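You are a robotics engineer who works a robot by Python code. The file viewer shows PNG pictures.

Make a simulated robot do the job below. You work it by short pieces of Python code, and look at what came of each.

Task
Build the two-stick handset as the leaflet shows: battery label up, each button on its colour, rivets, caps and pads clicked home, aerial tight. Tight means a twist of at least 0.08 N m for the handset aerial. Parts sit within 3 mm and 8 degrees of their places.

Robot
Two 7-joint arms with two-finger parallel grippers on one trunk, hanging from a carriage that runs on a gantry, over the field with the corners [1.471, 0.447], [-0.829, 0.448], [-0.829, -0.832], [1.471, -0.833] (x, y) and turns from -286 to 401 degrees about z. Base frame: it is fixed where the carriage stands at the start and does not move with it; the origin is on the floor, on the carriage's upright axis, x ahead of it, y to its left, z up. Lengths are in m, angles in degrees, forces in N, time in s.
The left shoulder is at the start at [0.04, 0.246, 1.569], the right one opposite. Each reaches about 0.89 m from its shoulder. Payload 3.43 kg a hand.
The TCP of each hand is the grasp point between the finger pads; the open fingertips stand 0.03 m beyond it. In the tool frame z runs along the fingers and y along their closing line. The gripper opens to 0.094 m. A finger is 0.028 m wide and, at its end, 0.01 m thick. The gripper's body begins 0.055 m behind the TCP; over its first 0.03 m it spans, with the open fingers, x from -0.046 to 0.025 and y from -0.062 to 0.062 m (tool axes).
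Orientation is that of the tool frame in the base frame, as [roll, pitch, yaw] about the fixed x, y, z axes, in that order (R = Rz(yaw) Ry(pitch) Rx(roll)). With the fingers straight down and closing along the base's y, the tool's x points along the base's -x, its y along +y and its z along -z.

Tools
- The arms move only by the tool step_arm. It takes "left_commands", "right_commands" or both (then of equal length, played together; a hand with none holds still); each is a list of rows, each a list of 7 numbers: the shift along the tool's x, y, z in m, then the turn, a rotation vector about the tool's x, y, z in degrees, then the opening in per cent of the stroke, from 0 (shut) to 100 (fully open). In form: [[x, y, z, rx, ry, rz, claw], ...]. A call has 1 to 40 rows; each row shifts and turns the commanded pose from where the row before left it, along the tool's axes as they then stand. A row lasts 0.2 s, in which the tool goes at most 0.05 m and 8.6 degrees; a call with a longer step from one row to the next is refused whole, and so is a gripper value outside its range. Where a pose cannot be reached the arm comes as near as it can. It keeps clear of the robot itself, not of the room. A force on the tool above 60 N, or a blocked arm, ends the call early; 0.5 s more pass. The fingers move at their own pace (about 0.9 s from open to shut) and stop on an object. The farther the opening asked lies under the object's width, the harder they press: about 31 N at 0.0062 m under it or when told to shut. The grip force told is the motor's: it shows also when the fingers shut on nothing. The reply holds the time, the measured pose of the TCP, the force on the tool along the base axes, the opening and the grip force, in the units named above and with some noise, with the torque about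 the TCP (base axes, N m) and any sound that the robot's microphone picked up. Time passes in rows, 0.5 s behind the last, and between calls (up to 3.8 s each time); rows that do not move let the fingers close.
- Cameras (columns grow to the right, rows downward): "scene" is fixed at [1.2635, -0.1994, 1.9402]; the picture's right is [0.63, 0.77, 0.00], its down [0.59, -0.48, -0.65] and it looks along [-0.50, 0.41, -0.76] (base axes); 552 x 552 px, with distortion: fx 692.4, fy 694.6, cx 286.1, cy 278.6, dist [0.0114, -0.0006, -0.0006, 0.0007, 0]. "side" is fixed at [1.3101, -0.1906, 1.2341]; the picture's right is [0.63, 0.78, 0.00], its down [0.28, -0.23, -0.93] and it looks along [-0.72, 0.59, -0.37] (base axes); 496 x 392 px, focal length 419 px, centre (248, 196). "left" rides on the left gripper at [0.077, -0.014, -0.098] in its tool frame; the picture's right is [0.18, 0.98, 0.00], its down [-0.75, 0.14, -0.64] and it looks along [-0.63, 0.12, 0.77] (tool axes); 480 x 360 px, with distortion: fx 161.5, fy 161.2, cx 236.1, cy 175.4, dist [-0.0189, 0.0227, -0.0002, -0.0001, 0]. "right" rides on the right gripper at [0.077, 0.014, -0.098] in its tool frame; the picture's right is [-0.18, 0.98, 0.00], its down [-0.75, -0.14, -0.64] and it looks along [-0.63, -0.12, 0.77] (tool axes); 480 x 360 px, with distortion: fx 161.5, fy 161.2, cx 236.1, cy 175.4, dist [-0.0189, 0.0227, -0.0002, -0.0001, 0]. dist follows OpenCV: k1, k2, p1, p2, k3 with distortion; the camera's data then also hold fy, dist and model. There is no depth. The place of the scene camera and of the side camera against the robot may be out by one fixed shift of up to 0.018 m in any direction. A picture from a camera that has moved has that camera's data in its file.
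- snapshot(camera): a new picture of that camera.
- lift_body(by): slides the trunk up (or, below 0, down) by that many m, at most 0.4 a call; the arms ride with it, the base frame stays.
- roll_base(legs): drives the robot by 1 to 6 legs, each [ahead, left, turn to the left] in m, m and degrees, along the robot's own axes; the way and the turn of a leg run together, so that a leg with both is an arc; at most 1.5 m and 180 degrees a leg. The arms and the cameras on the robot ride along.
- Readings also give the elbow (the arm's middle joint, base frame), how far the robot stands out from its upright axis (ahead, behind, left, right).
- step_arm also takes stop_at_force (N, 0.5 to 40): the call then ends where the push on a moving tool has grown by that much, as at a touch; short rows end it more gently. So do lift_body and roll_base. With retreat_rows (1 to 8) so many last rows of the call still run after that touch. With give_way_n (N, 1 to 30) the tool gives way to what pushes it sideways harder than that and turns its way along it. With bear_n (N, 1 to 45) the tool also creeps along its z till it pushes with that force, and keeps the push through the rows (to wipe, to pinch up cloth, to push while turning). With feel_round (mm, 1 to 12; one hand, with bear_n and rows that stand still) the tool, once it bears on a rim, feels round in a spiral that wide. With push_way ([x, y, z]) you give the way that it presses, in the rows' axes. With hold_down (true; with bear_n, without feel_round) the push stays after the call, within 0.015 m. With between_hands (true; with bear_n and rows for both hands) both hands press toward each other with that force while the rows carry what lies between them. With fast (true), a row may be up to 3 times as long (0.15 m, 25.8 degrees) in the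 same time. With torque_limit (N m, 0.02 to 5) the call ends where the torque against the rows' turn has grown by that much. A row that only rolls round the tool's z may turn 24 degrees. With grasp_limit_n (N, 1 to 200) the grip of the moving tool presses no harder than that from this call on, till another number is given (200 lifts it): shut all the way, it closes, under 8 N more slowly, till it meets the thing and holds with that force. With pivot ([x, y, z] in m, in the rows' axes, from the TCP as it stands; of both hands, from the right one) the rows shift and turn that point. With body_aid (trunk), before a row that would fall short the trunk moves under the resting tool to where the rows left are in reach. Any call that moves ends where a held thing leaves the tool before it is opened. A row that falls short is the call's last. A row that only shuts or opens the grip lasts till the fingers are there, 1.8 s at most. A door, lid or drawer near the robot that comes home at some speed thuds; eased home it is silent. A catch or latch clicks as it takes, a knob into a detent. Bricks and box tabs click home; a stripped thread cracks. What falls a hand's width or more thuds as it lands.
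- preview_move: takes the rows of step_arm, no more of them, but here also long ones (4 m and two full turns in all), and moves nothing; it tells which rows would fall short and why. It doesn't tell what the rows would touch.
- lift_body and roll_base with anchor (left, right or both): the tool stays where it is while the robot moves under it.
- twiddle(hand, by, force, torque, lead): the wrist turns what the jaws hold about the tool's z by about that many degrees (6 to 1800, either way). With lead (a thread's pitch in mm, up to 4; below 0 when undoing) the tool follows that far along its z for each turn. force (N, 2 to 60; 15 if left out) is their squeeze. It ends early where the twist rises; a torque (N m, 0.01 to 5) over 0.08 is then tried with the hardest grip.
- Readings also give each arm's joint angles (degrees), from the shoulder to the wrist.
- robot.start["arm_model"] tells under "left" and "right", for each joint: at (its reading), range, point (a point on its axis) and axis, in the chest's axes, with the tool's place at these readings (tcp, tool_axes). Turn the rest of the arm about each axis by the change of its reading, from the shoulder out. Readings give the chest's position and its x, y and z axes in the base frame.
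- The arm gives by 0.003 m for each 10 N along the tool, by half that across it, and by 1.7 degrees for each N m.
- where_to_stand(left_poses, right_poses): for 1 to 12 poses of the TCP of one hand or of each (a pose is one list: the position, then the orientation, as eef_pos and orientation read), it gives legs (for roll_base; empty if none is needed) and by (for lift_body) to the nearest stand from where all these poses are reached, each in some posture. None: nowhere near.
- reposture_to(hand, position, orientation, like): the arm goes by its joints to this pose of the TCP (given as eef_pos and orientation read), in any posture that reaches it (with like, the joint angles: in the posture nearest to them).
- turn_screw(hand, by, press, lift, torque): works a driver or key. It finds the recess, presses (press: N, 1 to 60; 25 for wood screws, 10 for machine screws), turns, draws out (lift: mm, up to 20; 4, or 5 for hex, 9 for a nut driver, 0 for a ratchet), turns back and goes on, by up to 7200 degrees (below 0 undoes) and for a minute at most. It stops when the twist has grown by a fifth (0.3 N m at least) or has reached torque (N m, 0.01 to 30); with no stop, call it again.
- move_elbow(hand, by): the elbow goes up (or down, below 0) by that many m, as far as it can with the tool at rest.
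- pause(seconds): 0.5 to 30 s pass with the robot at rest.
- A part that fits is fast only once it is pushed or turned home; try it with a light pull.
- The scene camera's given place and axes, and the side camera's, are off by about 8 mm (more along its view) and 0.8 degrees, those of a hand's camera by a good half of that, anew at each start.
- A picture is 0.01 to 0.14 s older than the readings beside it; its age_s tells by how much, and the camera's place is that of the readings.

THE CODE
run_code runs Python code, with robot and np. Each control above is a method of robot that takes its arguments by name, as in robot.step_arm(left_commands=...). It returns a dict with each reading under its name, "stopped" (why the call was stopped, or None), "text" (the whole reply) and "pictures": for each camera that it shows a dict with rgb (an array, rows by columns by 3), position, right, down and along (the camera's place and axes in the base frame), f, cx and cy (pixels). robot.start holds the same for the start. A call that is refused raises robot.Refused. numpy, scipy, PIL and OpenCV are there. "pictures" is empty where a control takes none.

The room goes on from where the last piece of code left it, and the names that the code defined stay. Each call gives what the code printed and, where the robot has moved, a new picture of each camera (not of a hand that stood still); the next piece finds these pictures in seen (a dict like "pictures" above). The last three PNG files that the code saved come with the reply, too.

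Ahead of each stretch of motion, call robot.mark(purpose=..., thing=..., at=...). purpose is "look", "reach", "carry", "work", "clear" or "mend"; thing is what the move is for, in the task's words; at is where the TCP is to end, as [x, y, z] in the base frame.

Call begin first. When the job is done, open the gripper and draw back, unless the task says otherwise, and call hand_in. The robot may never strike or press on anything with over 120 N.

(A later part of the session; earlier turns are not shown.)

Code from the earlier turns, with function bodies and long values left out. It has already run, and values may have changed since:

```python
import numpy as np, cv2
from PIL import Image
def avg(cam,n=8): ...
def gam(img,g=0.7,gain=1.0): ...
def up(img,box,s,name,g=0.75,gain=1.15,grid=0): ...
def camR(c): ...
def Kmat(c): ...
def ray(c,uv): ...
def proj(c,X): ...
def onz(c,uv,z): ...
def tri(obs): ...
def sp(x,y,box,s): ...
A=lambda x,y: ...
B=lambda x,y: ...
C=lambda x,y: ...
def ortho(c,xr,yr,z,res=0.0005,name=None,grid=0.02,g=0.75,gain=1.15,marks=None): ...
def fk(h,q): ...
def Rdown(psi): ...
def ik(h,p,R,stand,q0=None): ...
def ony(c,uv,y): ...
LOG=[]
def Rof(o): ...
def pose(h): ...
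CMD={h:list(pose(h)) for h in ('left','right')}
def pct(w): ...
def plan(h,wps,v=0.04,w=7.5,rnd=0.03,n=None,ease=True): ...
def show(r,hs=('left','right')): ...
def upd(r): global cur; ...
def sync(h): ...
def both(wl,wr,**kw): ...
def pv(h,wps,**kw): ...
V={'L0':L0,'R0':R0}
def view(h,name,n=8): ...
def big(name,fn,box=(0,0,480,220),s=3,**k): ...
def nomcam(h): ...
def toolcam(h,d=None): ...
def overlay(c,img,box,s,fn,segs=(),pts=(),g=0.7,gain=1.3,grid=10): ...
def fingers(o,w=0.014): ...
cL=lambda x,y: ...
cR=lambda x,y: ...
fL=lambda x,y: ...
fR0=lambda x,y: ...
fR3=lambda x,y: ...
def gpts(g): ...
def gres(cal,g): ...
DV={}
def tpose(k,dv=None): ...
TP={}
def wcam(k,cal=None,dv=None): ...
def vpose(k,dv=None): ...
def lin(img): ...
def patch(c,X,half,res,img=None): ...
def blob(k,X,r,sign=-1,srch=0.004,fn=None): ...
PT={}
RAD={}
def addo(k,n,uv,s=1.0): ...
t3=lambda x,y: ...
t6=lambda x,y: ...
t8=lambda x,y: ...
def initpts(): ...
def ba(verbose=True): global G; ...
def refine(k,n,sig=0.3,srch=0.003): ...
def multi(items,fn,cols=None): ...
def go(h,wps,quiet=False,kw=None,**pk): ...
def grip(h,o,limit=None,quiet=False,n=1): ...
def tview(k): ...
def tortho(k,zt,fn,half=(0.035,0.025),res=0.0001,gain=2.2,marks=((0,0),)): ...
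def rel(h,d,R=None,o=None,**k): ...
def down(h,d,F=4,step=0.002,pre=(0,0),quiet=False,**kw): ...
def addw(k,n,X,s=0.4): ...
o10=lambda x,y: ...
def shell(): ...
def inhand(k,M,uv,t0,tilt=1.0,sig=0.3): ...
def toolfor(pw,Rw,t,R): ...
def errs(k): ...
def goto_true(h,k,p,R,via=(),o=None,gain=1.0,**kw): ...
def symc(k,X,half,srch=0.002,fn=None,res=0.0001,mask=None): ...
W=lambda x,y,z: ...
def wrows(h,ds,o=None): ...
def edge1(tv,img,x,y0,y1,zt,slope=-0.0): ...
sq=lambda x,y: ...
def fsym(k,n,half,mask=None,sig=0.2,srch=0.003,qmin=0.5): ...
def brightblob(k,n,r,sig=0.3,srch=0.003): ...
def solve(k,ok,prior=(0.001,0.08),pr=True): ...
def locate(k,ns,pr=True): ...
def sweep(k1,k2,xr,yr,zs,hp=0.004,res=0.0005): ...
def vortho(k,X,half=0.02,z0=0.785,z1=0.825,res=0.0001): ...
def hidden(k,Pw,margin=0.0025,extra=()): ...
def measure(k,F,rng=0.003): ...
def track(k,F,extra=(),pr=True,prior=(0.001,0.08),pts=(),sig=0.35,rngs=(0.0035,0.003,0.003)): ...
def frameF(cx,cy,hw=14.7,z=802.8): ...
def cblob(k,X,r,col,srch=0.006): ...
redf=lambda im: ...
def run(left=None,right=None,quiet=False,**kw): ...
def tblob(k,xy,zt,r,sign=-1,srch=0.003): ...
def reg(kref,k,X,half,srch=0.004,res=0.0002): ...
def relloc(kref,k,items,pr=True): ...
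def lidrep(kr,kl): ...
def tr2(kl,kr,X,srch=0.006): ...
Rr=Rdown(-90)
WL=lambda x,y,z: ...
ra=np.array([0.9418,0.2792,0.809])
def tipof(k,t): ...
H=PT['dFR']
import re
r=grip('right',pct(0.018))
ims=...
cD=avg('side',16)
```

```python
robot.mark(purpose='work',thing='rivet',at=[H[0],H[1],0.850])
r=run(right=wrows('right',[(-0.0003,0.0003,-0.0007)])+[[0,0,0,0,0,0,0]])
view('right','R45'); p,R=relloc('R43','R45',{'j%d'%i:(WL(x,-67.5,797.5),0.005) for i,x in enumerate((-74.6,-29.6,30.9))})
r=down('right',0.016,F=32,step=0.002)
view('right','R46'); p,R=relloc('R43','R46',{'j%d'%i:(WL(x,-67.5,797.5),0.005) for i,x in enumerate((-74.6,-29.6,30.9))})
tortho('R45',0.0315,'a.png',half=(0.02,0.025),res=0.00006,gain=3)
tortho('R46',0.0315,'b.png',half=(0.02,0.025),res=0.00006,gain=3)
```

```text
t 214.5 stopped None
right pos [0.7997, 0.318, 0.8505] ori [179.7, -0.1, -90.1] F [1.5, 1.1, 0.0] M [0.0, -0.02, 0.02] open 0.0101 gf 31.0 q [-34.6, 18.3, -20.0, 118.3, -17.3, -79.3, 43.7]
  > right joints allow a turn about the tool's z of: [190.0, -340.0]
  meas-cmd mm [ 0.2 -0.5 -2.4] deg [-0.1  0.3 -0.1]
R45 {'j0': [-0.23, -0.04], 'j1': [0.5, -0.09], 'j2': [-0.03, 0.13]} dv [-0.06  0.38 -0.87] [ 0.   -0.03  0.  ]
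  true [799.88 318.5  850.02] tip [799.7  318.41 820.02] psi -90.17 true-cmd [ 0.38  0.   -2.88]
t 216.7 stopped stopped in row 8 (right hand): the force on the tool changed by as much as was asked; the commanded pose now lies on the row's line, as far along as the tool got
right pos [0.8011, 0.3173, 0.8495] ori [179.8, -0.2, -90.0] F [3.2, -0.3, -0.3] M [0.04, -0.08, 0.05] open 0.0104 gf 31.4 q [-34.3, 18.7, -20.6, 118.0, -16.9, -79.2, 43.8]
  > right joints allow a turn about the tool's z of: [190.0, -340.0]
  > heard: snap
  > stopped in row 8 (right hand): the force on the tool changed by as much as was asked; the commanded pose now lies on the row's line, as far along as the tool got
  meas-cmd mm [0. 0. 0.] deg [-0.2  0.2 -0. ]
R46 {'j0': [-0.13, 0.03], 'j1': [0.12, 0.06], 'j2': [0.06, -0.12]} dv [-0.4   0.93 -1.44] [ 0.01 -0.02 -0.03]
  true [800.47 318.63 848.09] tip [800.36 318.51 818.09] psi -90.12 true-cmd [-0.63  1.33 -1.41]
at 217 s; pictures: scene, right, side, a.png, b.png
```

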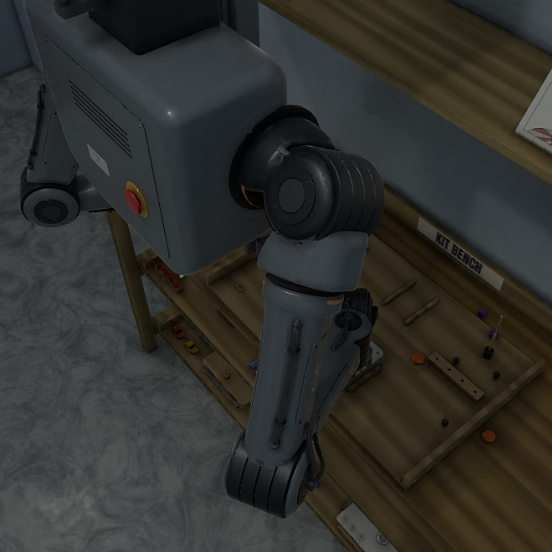

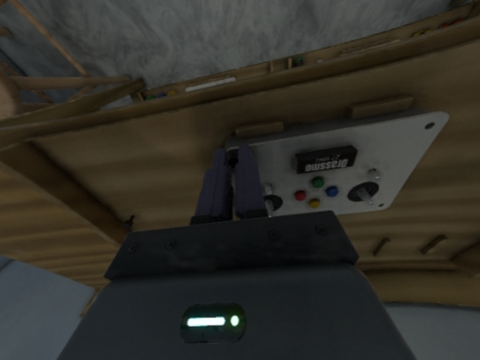

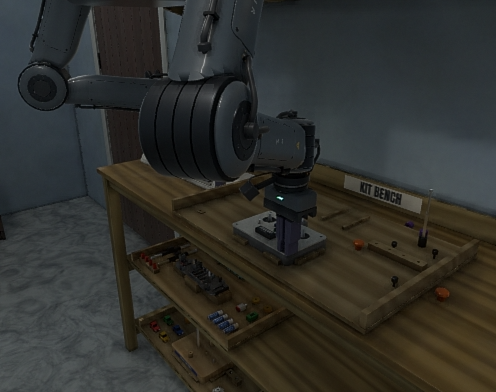

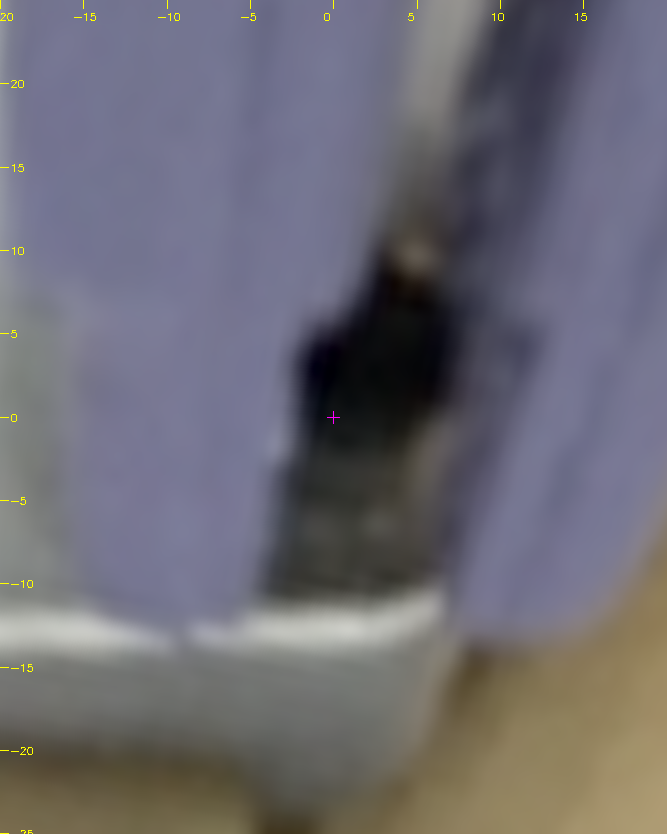

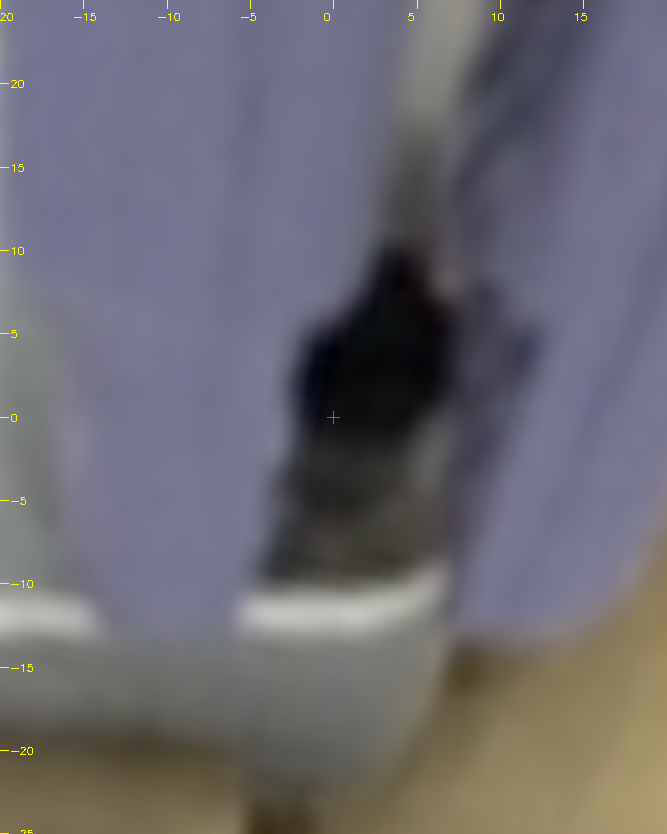

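```python
robot.mark(purpose='work',thing='rivet',at=[H[0],H[1],0.851])
r=run(right=wrows('right',[(0,0,0.001)]*3+[(0,0,0)]*3),stop_at_force=5)
view('right','R47'); 
JB={'j%d'%i:(WL(x,-67.5,797.5),0.005) for i,x in enumerate((-74.6,-29.6,30.9,76.4))}
p,R=relloc('R46','R47',JB)
for n,X,h in (('blockR',WL(20,-35,827),0.006),('shaftR',WL(52.3,-8,817.2),0.006),('FL',PT['dFL'],0.005),('ringR',WL(45,22,817.2),0.008)):
    Y,q=reg('R46','R47',X,h); print(n,None if Y is None else np.round((Y-X)*1000,2),round(q,2))
tortho('R47',0.0315,'a.png',half=(0.02,0.025),res=0.00006,gain=3)
print(r['right_mean force'] if 'right_mean force' in r else None)
```

```text
t 218.0 stopped None
right pos [0.7999, 0.3177, 0.8512] ori [179.7, -0.1, -90.0] F [0.6, 1.5, 0.5] M [0.07, -0.12, 0.04] open 0.0104 gf 31.4 q [-34.6, 18.8, -20.5, 118.5, -16.9, -79.3, 43.8]
  > right joints allow a turn about the tool's z of: [190.0, -340.0]
  meas-cmd mm [-1.2  0.4 -1.3] deg [-0.1  0.3 -0. ]
R47 {'j0': [-0.19, -0.03], 'j1': [0.36, 0.08], 'j2': [-0.06, 0.23], 'j3': [-0.01, -0.36]} dv [ 0.56  1.12 -0.93] [ 0.01 -0.01 -0.04]
  true [800.15 318.65 850.36] tip [800.   318.56 820.36] psi -90.1 true-cmd [-0.95  1.35 -2.14]
blockR [-0.8   1.41  0.  ] 0.95
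shaftR [-0.39  1.81  0.  ] 0.91
FL [-0.71  0.27  0.  ] 0.99
ringR [-1.03  1.82  0.  ] 0.87
[0.54, 1.64, 0.11]
at 218 s; pictures: scene, side, a.png
```

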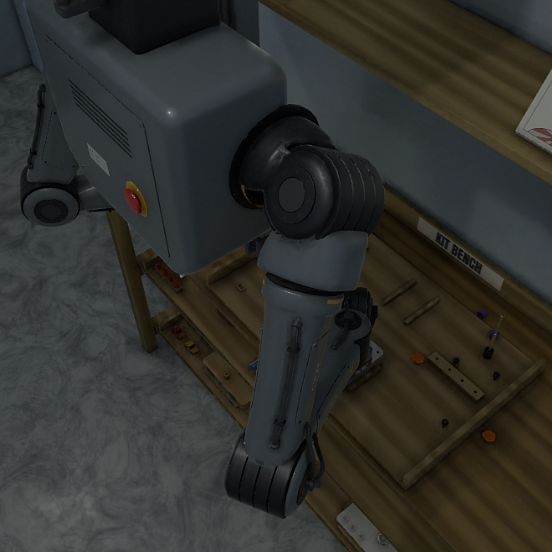

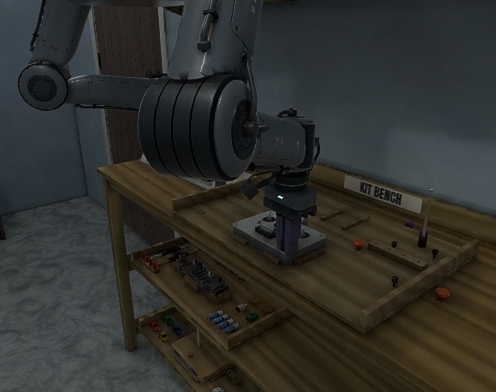

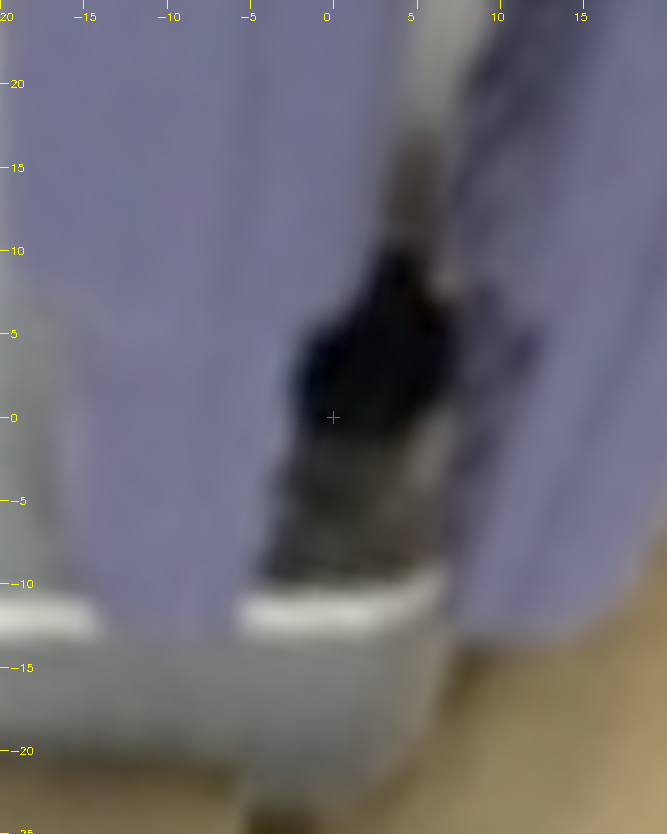

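```python
robot.mark(purpose='clear',thing='rivet',at=[H[0],H[1],0.87])
r=run(right=wrows('right',[(0,0,-0.0023)])+[[0,0,0,0,0,0,pct(0.02)]])
rb=np.array([0.9828,0.4106,0.809])
robot.mark(purpose='reach',thing='rivet',at=[rb[0],rb[1],0.855])
p0=CMD['right'][0].copy(); o=pct(0.02)
r=go('right',[(p0+[0,0,0.024],Rr,o),(np.array([0.87,0.35,0.878]),Rr,o),(np.r_[rb[:2]-[0.001,0],0.872],Rr,o),(np.r_[rb[:2]-[0.001,0],0.854],Rr,o)])
view('right','R48'); big('R48','a.png')
print(PT['k1'],PT['k4'])
```

```text
t 218.9 stopped None
right pos [0.8001, 0.3176, 0.8509] ori [179.8, 0.0, -90.0] F [-0.5, 0.0, 0.3] M [0.01, 0.02, 0.03] open 0.0205 gf 0.1 q [-34.4, 19.1, -20.9, 118.3, -16.7, -79.1, 44.1]
  > right joints allow a turn about the tool's z of: [190.0, -340.0]
  meas-cmd mm [-1.   0.3  0.7] deg [-0.   0.2 -0. ]
t 220.8 stopped None
right pos [0.9793, 0.4099, 0.8518] ori [179.8, -0.1, -90.0] F [-0.1, -0.4, -0.4] M [-0.02, 0.02, 0.03] open 0.0205 gf 0.0 q [-19.1, -9.3, 29.7, 108.1, -32.9, -86.7, 1.6]
  > right joints allow a turn about the tool's z of: [270.0, -220.0]
  meas-cmd mm [-2.5 -0.7 -2.2] deg [-0.1  0.2 -0. ]
[0.87874018 0.50349775 0.80417675] [0.97500564 0.50356515 0.8041627 ]
at 221 s; pictures: scene, right, side, a.png
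```

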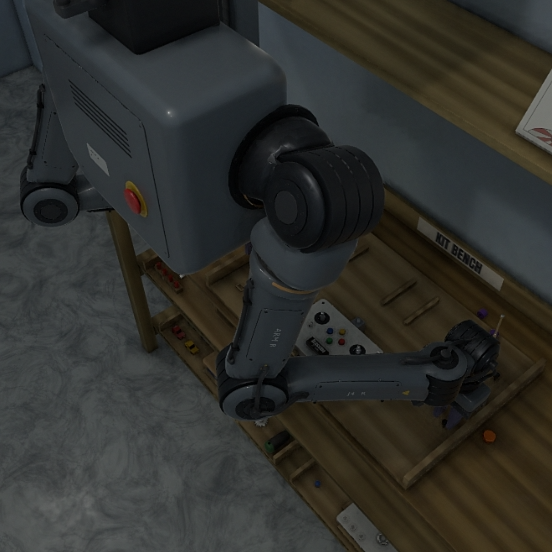

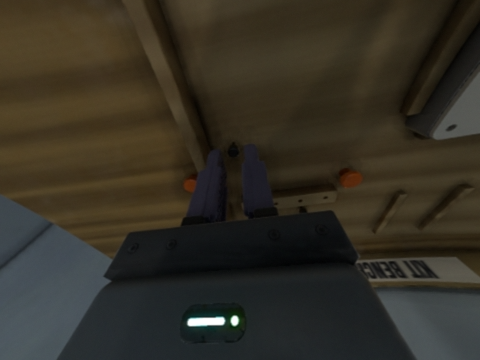

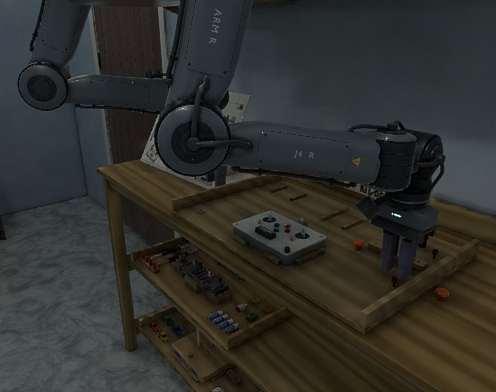

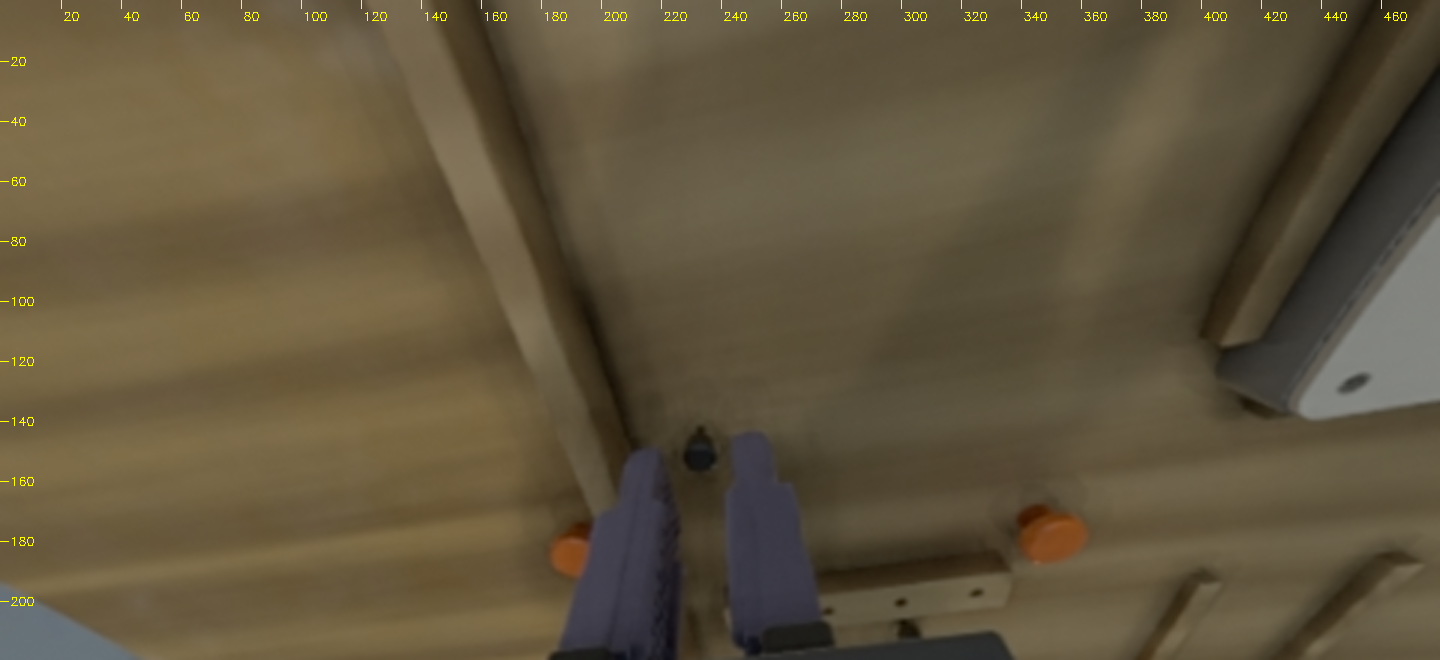

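```python
for i,n in ((1,'k2'),(2,'k3')):
    PT[n]=PT['k1']+(PT['k4']-PT['k1'])*i/3; RAD[n]=RAD['k1']
p,R=locate('R48',['dBR','k1','k2','k3'])
def rivet(k,X,pr=True):
    # head top disc centre by dark blob at z=0.809 and shank foot
    p,R=vpose(k)
    multi([(k,(X[0]-0.02,X[0]+0.03),(X[1]-0.022,X[1]+0.022),z,0.0001,dict(marks=[p+(p[2]-z)*R[:,2]])) for z in (0.809,0.7905,0.818)],'a.png')
    Y,q=reg('R36',k,ra,0.007) if False else (None,0)
rivet('R48',rb)
```

```text
R48 {'dBR': [0.05, 0.31], 'k1': [-0.07, -0.13], 'k2': [0.07, -0.16], 'k3': [-0.27, -0.0]} dv [ 1.3   0.96 -0.05] [-0.01  0.01 -0.04]
  true [981.09 411.23 851.87] tip [980.92 411.15 821.87] psi -90.06 true-cmd [-0.71  0.63 -2.13]
at 221 s; pictures: a.png
```

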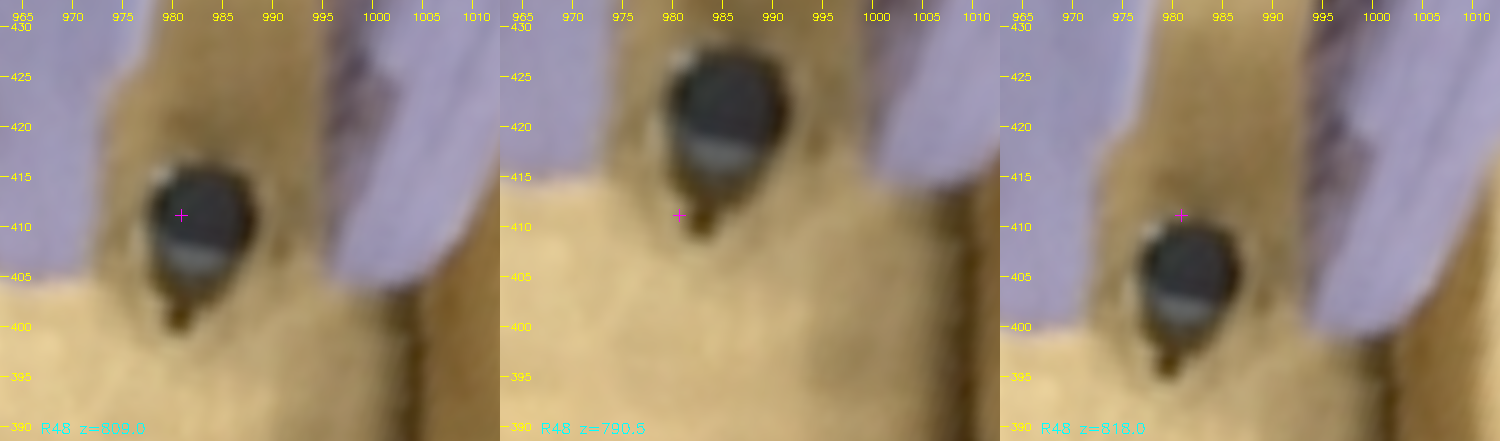

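```python
robot.mark(purpose='reach',thing='rivet',at=[0.9829,0.4109,0.834])
r=rel('right',(0.0019,-0.0002,-0.0177),v=0.05)
view('right','R49'); p,R=locate('R49',['dBR','k1','k2','k3'])
rivet('R49',rb)
```

```text
t 221.4 stopped None
right pos [0.9821, 0.4111, 0.8348] ori [179.8, -0.1, -90.0] F [-0.8, -0.3, 0.5] M [0.02, 0.02, 0.01] open 0.0205 gf 0.0 q [-19.7, -6.8, 27.6, 104.8, -31.6, -83.5, 3.0]
  > right joints allow a turn about the tool's z of: [190.0, -270.0]
  meas-cmd mm [-1.6  0.7 -1.5] deg [-0.1  0.2 -0. ]
R49 {'dBR': [0.07, -0.15], 'k1': [-0.5, -0.02], 'k2': [-0.2, -0.08], 'k3': [2.38, 0.35]} dv [ 0.62 -0.97  0.23] [-0.   -0.01  0.01]
  true [982.36 410.67 834.87] tip [982.23 410.61 804.87] psi -90.05 true-cmd [-1.34  0.27 -1.43]
at 221 s; pictures: scene, right, side, a.png
```

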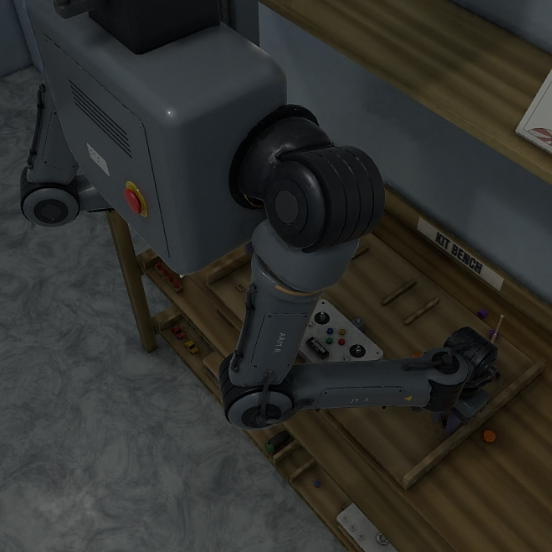

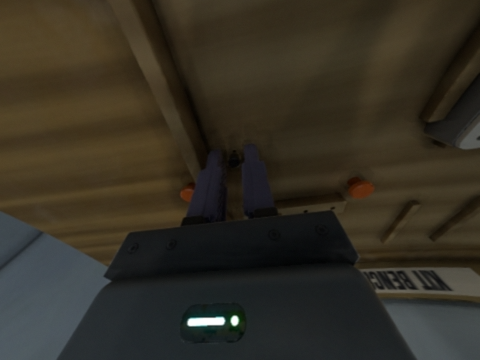

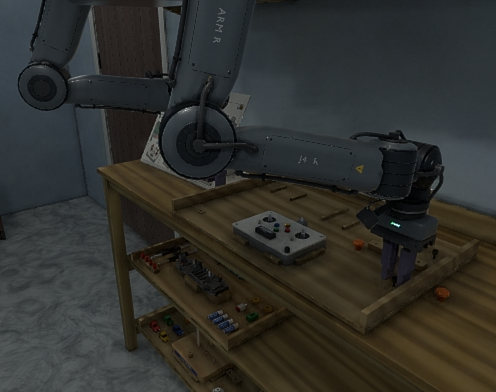

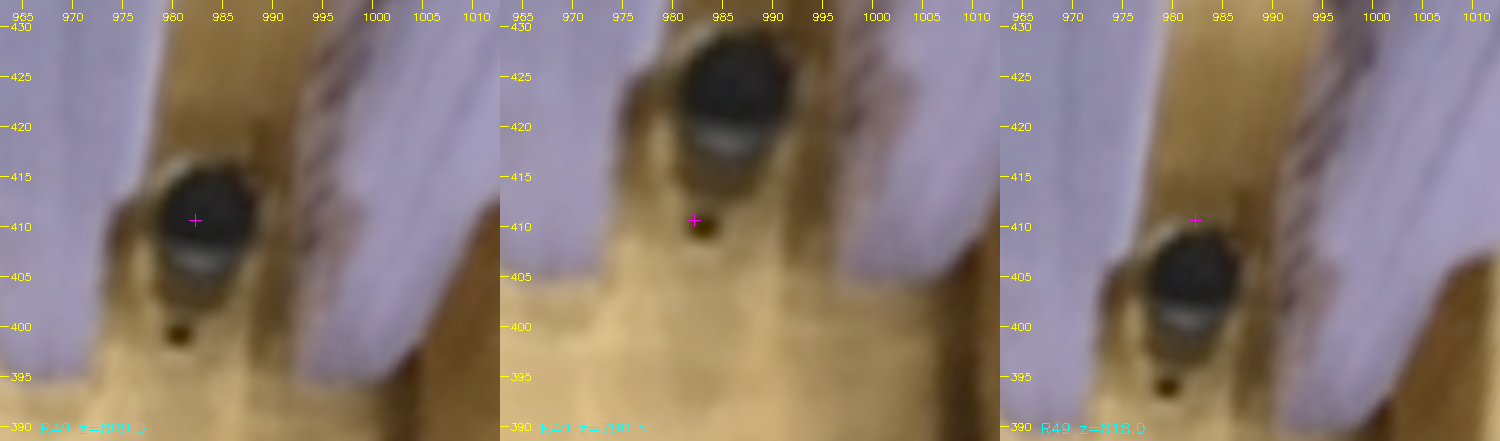

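```python
r=run(right=wrows('right',[(0.0008,0.0002,-0.0006)])+[[0,0,0,0,0,0,0]])
view('right','R50'); p,R=locate('R50',['dBR','k1','k2'])
zt=(p[2]-0.7905)*1000
tortho('R50',zt/1000,'a.png',half=(0.015,0.02),res=0.00006,gain=3)
H=PT['dBL']; p0=CMD['right'][0].copy()
assert 0.009<r['right_opening']<0.012
robot.mark(purpose='carry',thing='rivet',at=[H[0],H[1],0.85])
r=go('right',[(p0+[0,0,0.035],Rr,0),(np.array([0.90,0.415,0.888]),Rr,0),(np.r_[H[:2]+[0.03,0],0.89],Rr,0),(np.r_[H[:2],0.884],Rr,0),(np.r_[H[:2],0.871],Rr,0)])
view('right','R51'); view('left','L51'); big('R51','b.png'); big('L51','c.png',box=(0,0,140,180),s=5); print(zt)
```

```text
t 222.2 stopped None
right pos [0.9817, 0.412, 0.8341] ori [179.8, -0.1, -90.0] F [-0.8, -0.1, 0.1] M [0.02, -0.03, 0.0] open 0.0104 gf 31.0 q [-19.5, -6.8, 27.7, 104.7, -31.6, -83.5, 2.9]
  > right joints allow a turn about the tool's z of: [180.0, -270.0]
  meas-cmd mm [-2.8  1.4 -1.6] deg [-0.1  0.2 -0. ]
R50 {'dBR': [0.11, -0.02], 'k1': [-0.42, -0.02], 'k2': [-0.13, 0.06]} dv [ 1.49 -0.62  0.54] [-0.01  0.01 -0.01]
  true [983.19 411.27 834.92] tip [983.05 411.2  804.92] psi -90.03 true-cmd [-1.31  0.67 -0.78]
t 224.9 stopped None
right pos [0.6403, 0.4167, 0.8711] ori [179.8, -0.1, -90.1] F [0.6, -0.7, -0.2] M [-0.03, -0.01, -0.03] open 0.0104 gf 31.3 q [-7.4, 5.4, -40.3, 100.9, -15.8, -91.8, 56.3]
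  > right joints allow a turn about the tool's z of: [190.0, -280.0]
  meas-cmd mm [-0.2 -0.1  0.1] deg [-0.1  0.2 -0.1]
44.42302855745606
at 225 s; pictures: scene, right, side, a.png, b.png, c.png
```

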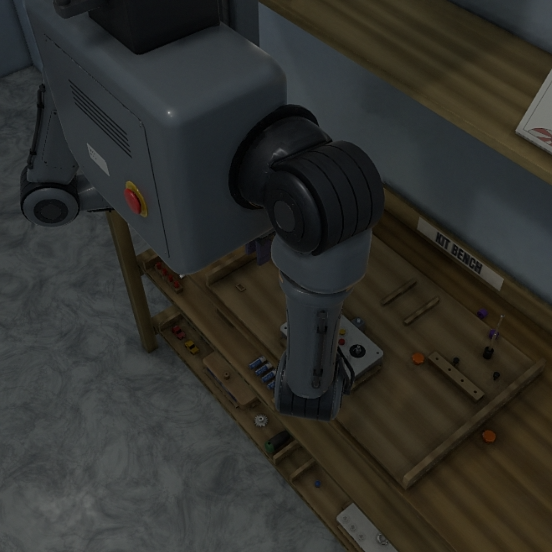

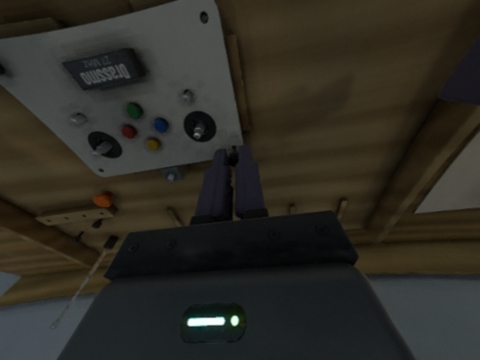

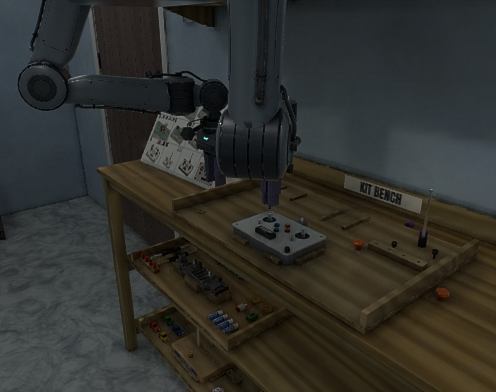

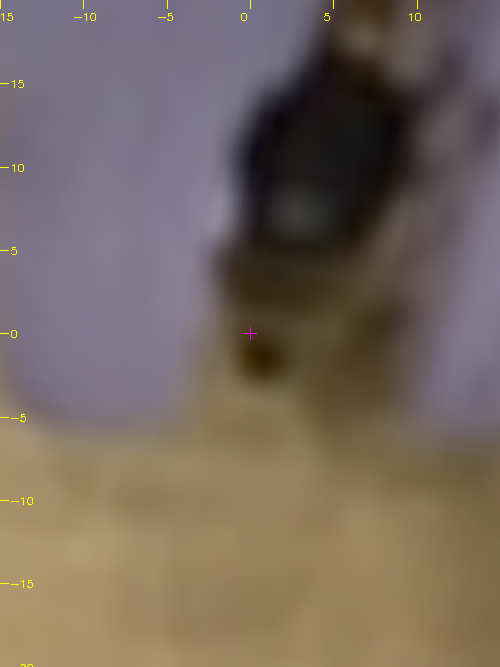

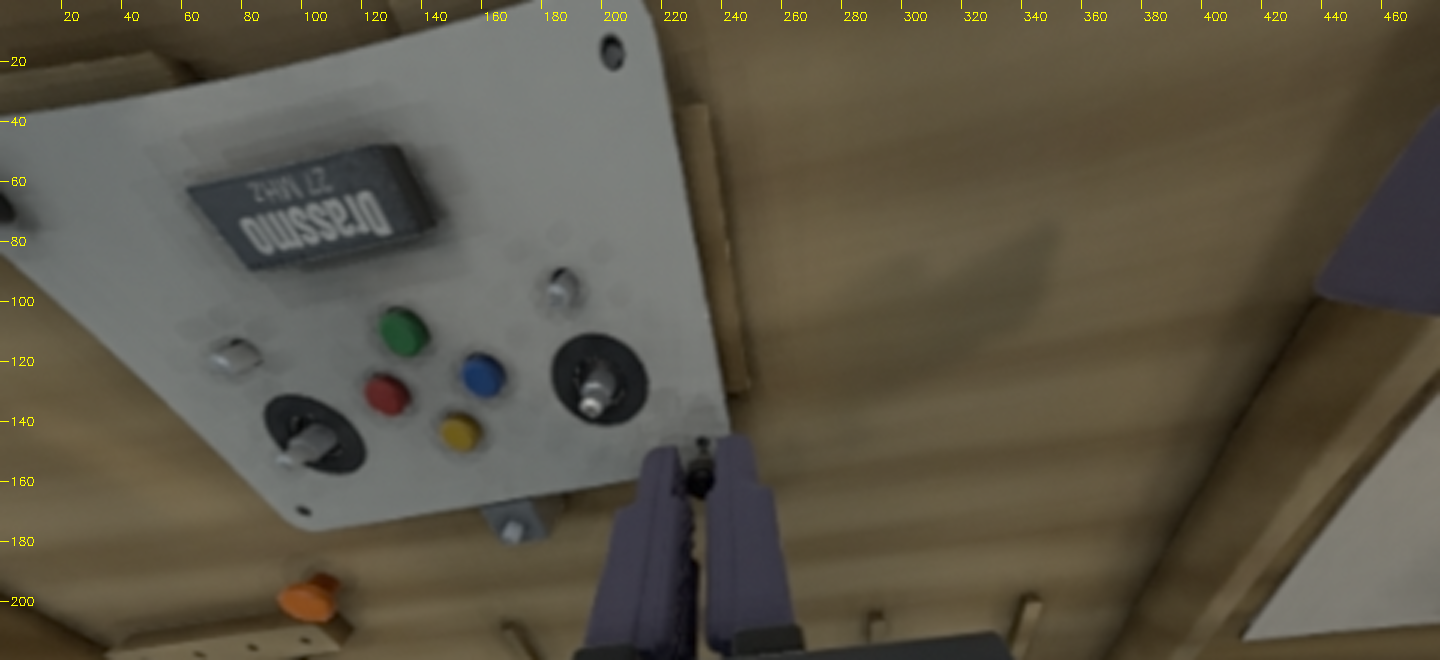

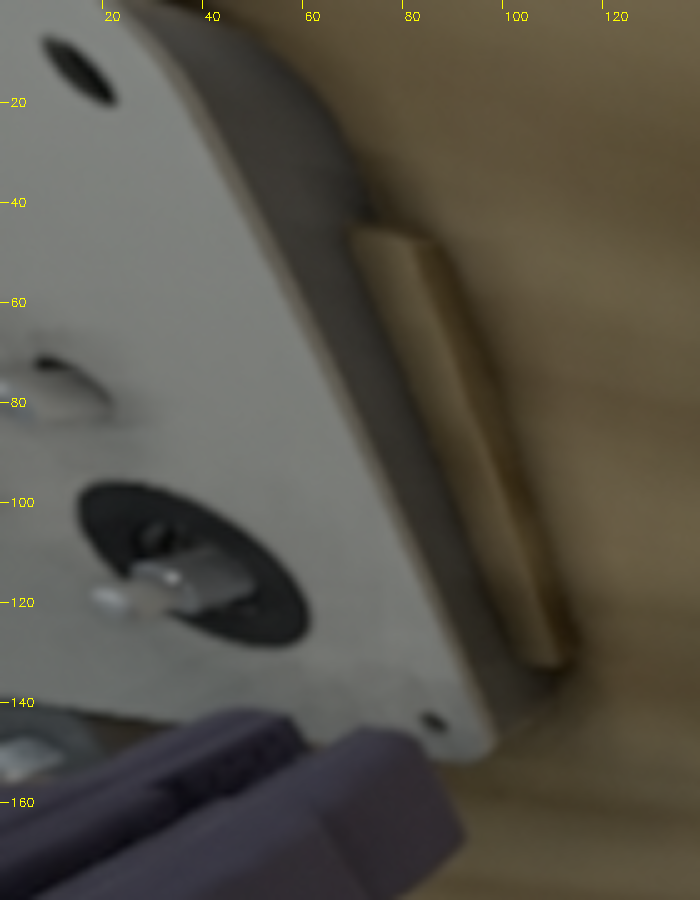

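```python
tr=(0.7,-0.9,44.4)
p,R=locate('R51',['dFL','dBL','dBR'])
T=tipof('R51',tr); print('tip-hole',np.round((T-H)*1000,2))
F_=PT['dFL']
multi([('R51',(H[0]-0.012,H[0]+0.012),(H[1]-0.012,H[1]+0.016),z,0.00006,dict(marks=[H if z<0.818 else T])) for z in (0.8172,float(T[2]))]+[('R51',(F_[0]-0.008,F_[0]+0.008),(F_[1]-0.008,F_[1]+0.008),0.8172,0.00004,dict(marks=[F_]))],'b.png')
```

```text
R51 {'dFL': [-0.32, -0.08], 'dBL': [0.21, 0.17], 'dBR': [0.43, 0.02]} dv [-0.26  0.59 -0.13] [-0.    0.02  0.06]
  true [639.3  417.1  870.95] tip [639.18 417.02 840.95] psi -90.09 true-cmd [-1.18  0.29 -0.05]
tip-hole [-0.67 -0.73  9.35]
at 225 s; pictures: b.png
```

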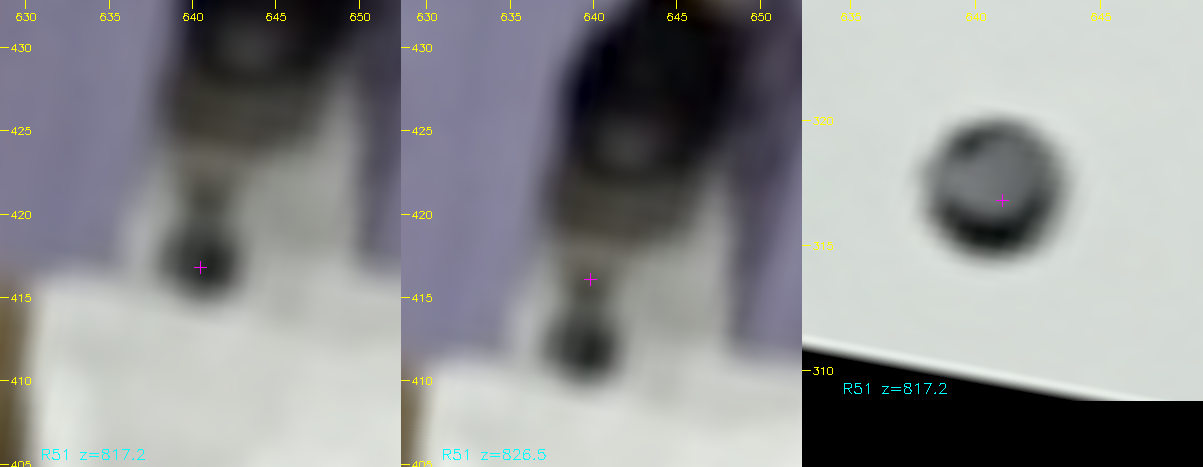

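```python
H=np.array([0.6406,0.4172,0.8172])
r=rel('right',(0.0007,0.001,-0.0075),v=0.04)
view('right','R52')
LF={'m1':(WL(-52.3,-8,817.2),0.006),'m2':(WL(-20,-35,827),0.006),'m3':(WL(-17,11.5,823),0.007),'m4':(PT['dFL'],0.005),'m5':(PT['dBR'],0.005),'m6':(WL(-62,15,817.2),0.007),'m7':(WL(0,28.5,823),0.007)}
p2,R2=relloc('R51','R52',LF)
print('tip-hole',np.round((tipof('R52',tr)-H)*1000,2))
view('left','L52'); big('L52','c.png',box=(40,110,120,180),s=10)
multi([('R52',(H[0]-0.012,H[0]+0.012),(H[1]-0.012,H[1]+0.016),0.8172,0.00006,dict(marks=[H]))],'b.png')
```

```text
t 225.6 stopped None
right pos [0.6398, 0.4178, 0.8628] ori [179.8, -0.1, -90.0] F [0.1, 0.7, 0.1] M [-0.01, 0.03, -0.03] open 0.0104 gf 31.2 q [-7.0, 5.6, -40.5, 99.6, -15.7, -90.6, 56.2]
  > right joints allow a turn about the tool's z of: [190.0, -280.0]
  meas-cmd mm [-1.4 -0.  -0.7] deg [-0.1  0.2 -0. ]
R52 {'m1': [-0.23, 0.15], 'm2': [0.14, 0.05], 'm3': [-0.1, 0.08], 'm4': [-0.03, -0.45], 'm5': [0.21, -0.09], 'm6': [-0.04, 0.16], 'm7': [0.08, 0.05]} dv [0.03 0.32 0.89] [-0.02  0.04  0.08]
  true [639.66 418.27 863.95] tip [639.53 418.21 833.95] psi -90.0 true-cmd [-1.53  0.46  0.45]
tip-hole [-0.43  0.08  2.35]
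at 226 s; pictures: scene, right, side, c.png, b.png
```

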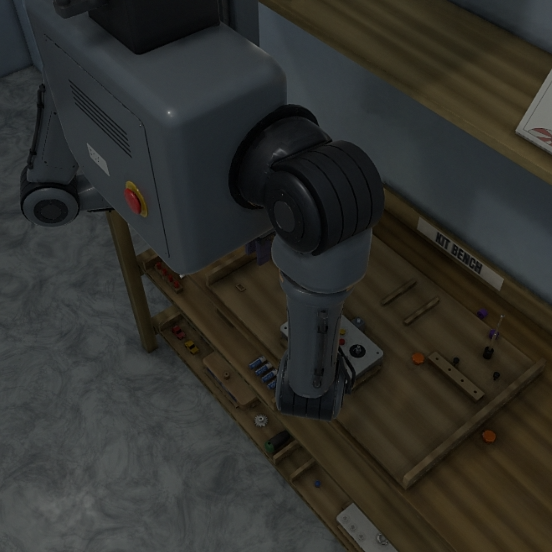

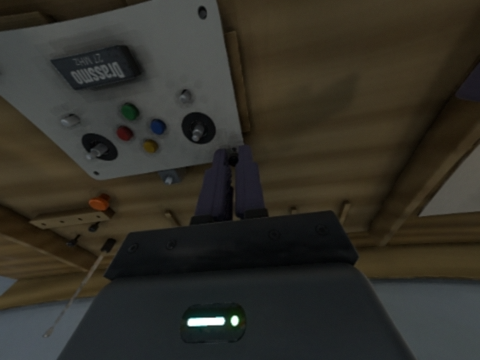

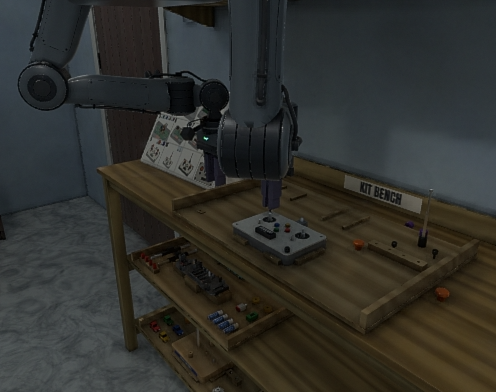

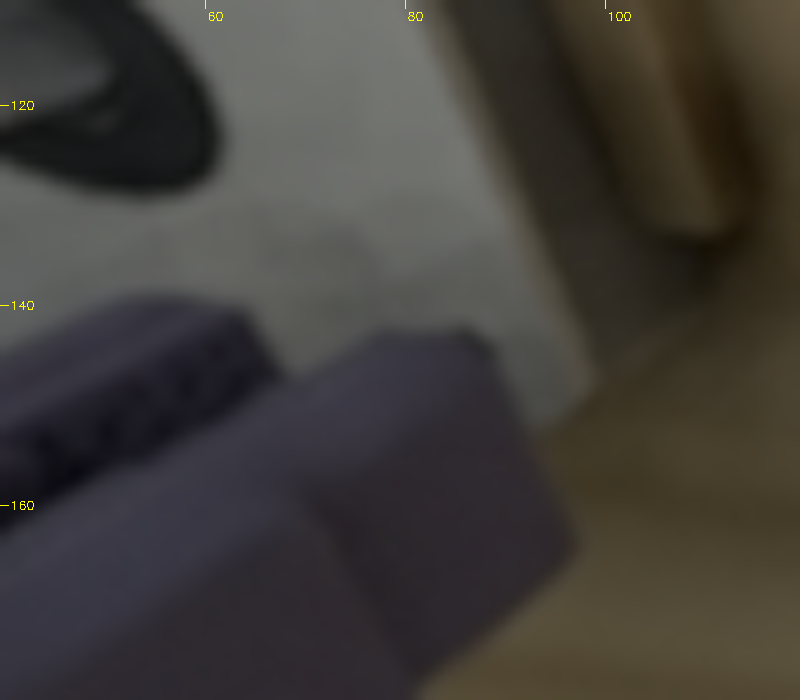

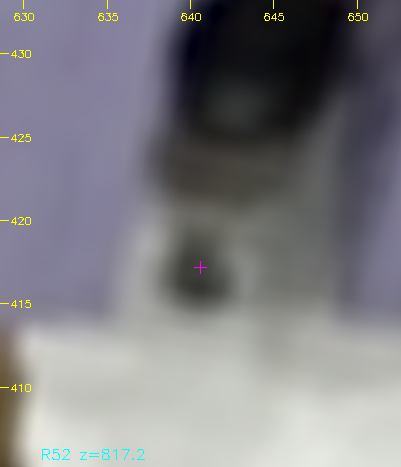

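```python
robot.mark(purpose='work',thing='rivet',at=[H[0],H[1],0.850])
z0=pose('right')[0][2]
r=down('right',0.0135,F=6,step=0.0025,pre=(0.0004,0.0))
dz=z0-pose('right')[0][2]; print('sank',dz)
if dz>0.009:
    r=down('right',0.014,F=26,step=0.002)
view('right','R53'); p2,R2=relloc('R51','R53',LF)
print('tip-hole',np.round((tipof('R53',tr)-H)*1000,2))
tortho('R53',0.0315,'a.png',half=(0.02,0.025),res=0.00008,gain=3)
```

```text
t 227.1 stopped stopped in row 5 (right hand): the force on the tool changed by as much as was asked; the commanded pose now lies on the row's line, as far along as the tool got
right pos [0.6404, 0.4188, 0.8574] ori [179.8, -0.1, -90.0] F [0.1, 0.4, 0.9] M [0.02, -0.01, 0.02] open 0.0104 gf 30.9 q [-6.9, 5.8, -40.7, 98.8, -15.5, -89.7, 56.3]
  > right joints allow a turn about the tool's z of: [200.0, -290.0]
  > stopped in row 5 (right hand): the force on the tool changed by as much as was asked; the commanded pose now lies on the row's line, as far along as the tool got
  meas-cmd mm [0. 0. 0.] deg [-0.1  0.2 -0. ]
sank 0.00539999999999996
R53 {'m1': [-0.06, 0.03], 'm2': [0.23, 0.07], 'm3': [-0.29, 0.18], 'm4': [0.06, -1.01], 'm5': [0.06, -0.28], 'm6': [-0.07, 0.39], 'm7': [-0.05, -0.05]} dv [-0.03 -0.1   0.62] [-0.01  0.04 -0.03]
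  true [639.73 418.19 858.71] tip [639.58 418.13 828.71] psi -90.11 true-cmd [-0.67 -0.61  1.31]
tip-hole [-0.39 -0.   -2.89]
at 227 s; pictures: scene, right, side, a.png
```

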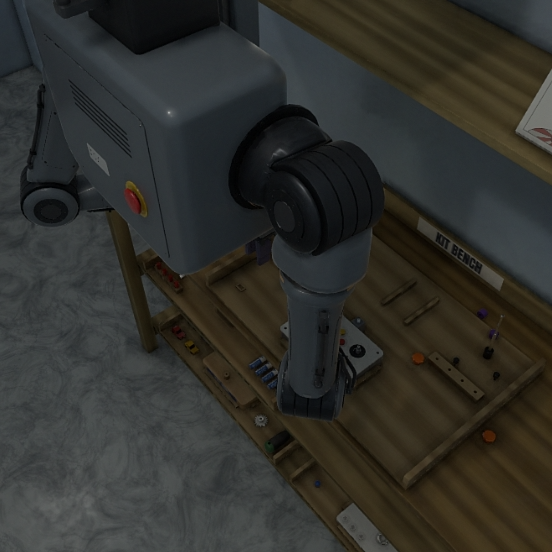

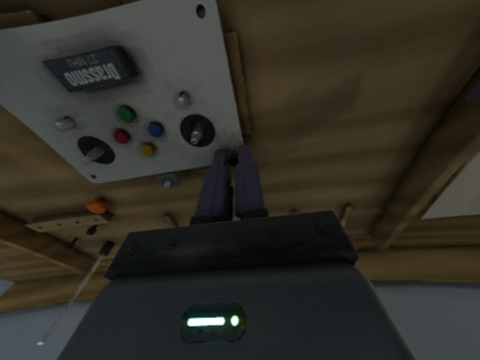

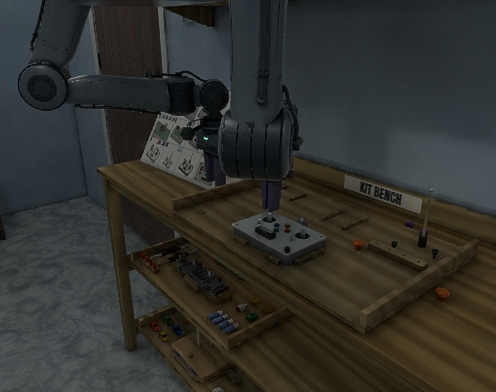

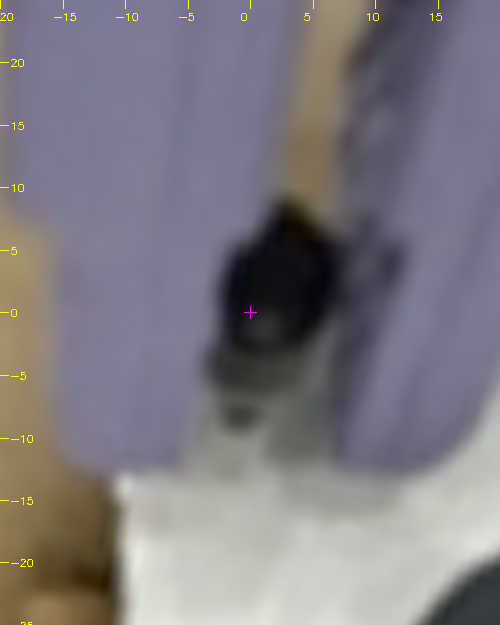

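```python
z0=pose('right')[0][2]
r=run(right=wrows('right',[(0.0005,0,0.0006),(0.0005,0.0,0)]+[(0,0,-0.002)]*5),stop_at_force=6)
dz=z0-pose('right')[0][2]; print('sank',dz)
if dz>0.005:
    r=down('right',0.014,F=26,step=0.002)
view('right','R54'); p2,R2=relloc('R51','R54',LF)
print('tip-hole',np.round((tipof('R54',tr)-H)*1000,2))
tortho('R54',0.0315,'a.png',half=(0.02,0.025),res=0.00008,gain=3)
```

```text
t 228.7 stopped stopped in row 5 (right hand): the force on the tool changed by as much as was asked; the commanded pose now lies on the row's line, as far along as the tool got
right pos [0.6413, 0.417, 0.8576] ori [179.8, -0.1, -90.0] F [-0.3, -0.7, 1.3] M [-0.05, 0.02, 0.02] open 0.0104 gf 30.9 q [-7.0, 5.9, -40.5, 98.9, -15.5, -89.7, 56.2]
  > right joints allow a turn about the tool's z of: [200.0, -290.0]
  > stopped in row 5 (right hand): the force on the tool changed by as much as was asked; the commanded pose now lies on the row's line, as far along as the tool got
  meas-cmd mm [0. 0. 0.] deg [-0.1  0.2 -0. ]
sank -0.00019999999999997797
R54 {'m1': [-0.21, -0.02], 'm2': [0.38, 0.03], 'm3': [-0.64, 0.19], 'm4': [0.2, -1.47], 'm5': [0.25, -0.1], 'm6': [-0.06, 0.25], 'm7': [-0.77, -0.06]} dv [-0.46  1.15  0.18] [ 0.01  0.04 -0.02]
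  true [640.32 418.26 858.5 ] tip [640.19 418.18 828.5 ] psi -90.05 true-cmd [-0.98  1.26  0.9 ]
tip-hole [ 0.22  0.04 -3.1 ]
at 229 s; pictures: scene, side, a.png
```

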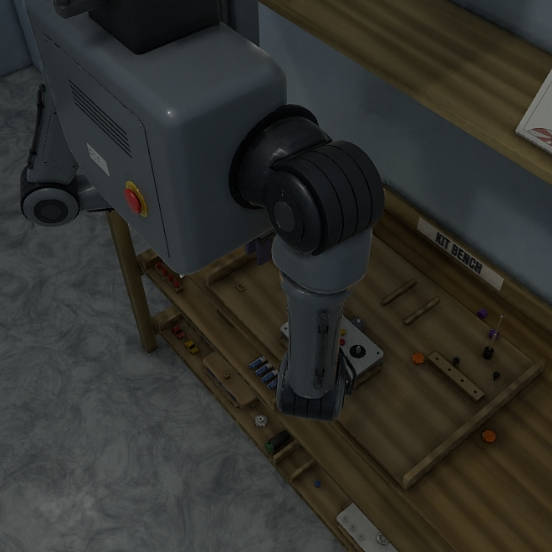

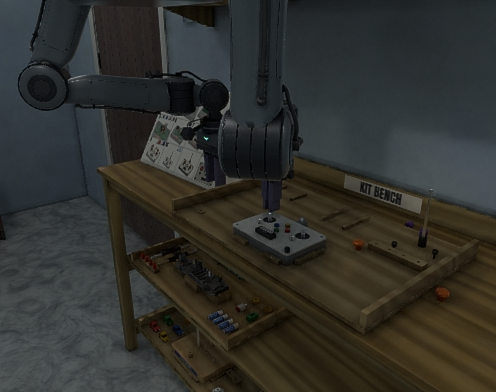

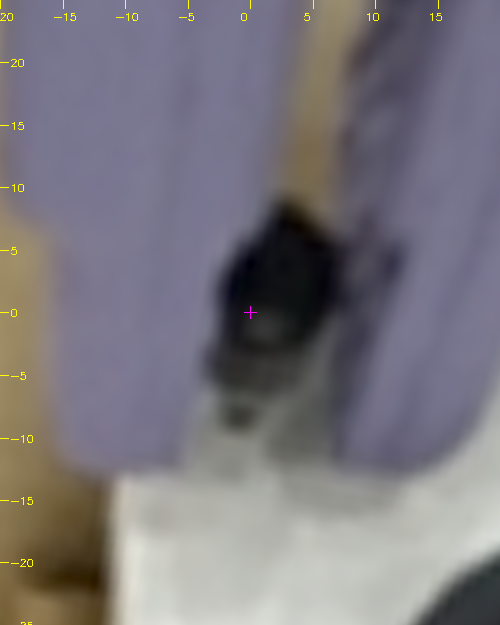

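```python
F_=PT['dFL']; its=[]
for k in ['R51','R52','R53','R54']:
    print(k,np.round(wcam(k)['position']*1000,1)); its.append((k,(F_[0]-0.007,F_[0]+0.007),(F_[1]-0.007,F_[1]+0.007),0.8172,0.00004,dict(gain=2.2)))
cands=[(np.linalg.norm(wcam(k)['position'][:2]-F_[:2]),k) for k in V if k[0] in 'LR' and k in DV and int(k[1:])<40]
cands.sort(); print(cands[:6])
for d,k in cands[:4]:
    print(k,np.round(wcam(k)['position']*1000,1)); its.append((k,(F_[0]-0.007,F_[0]+0.007),(F_[1]-0.007,F_[1]+0.007),0.8142,0.00004,dict(gain=2.2)))
multi(its,'a.png',cols=4)
view('left','L53'); TP['L53']=TP['L41']; DV['L53']=DV['L41'];TP['L51']=TP['L41']; DV['L51']=DV['L41']
multi([(k,(0.615,0.66),(0.30,0.44),0.8142,0.00015,dict(gain=2.2)) for k in ('L40','L50','L51','L53')],'b.png')
```

```text
R51 [621.6 333.9 967.9]
R52 [622.1 335.  960.9]
R53 [622.1 334.9 955.6]
R54 [622.7 335.  955.5]
Traceback (most recent call last):
  File "code129", line 4, in <module>
    cands=[(np.linalg.norm(wcam(k)['position'][:2]-F_[:2]),k) for k in V if k[0] in 'LR' and k in DV and int(k[1:])<40]
                                                                                                         ~~~^^^^^^^
ValueError: invalid literal for int() with base 10: '17b'
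at 229 s; pictures: none, as the robot has not moved
```

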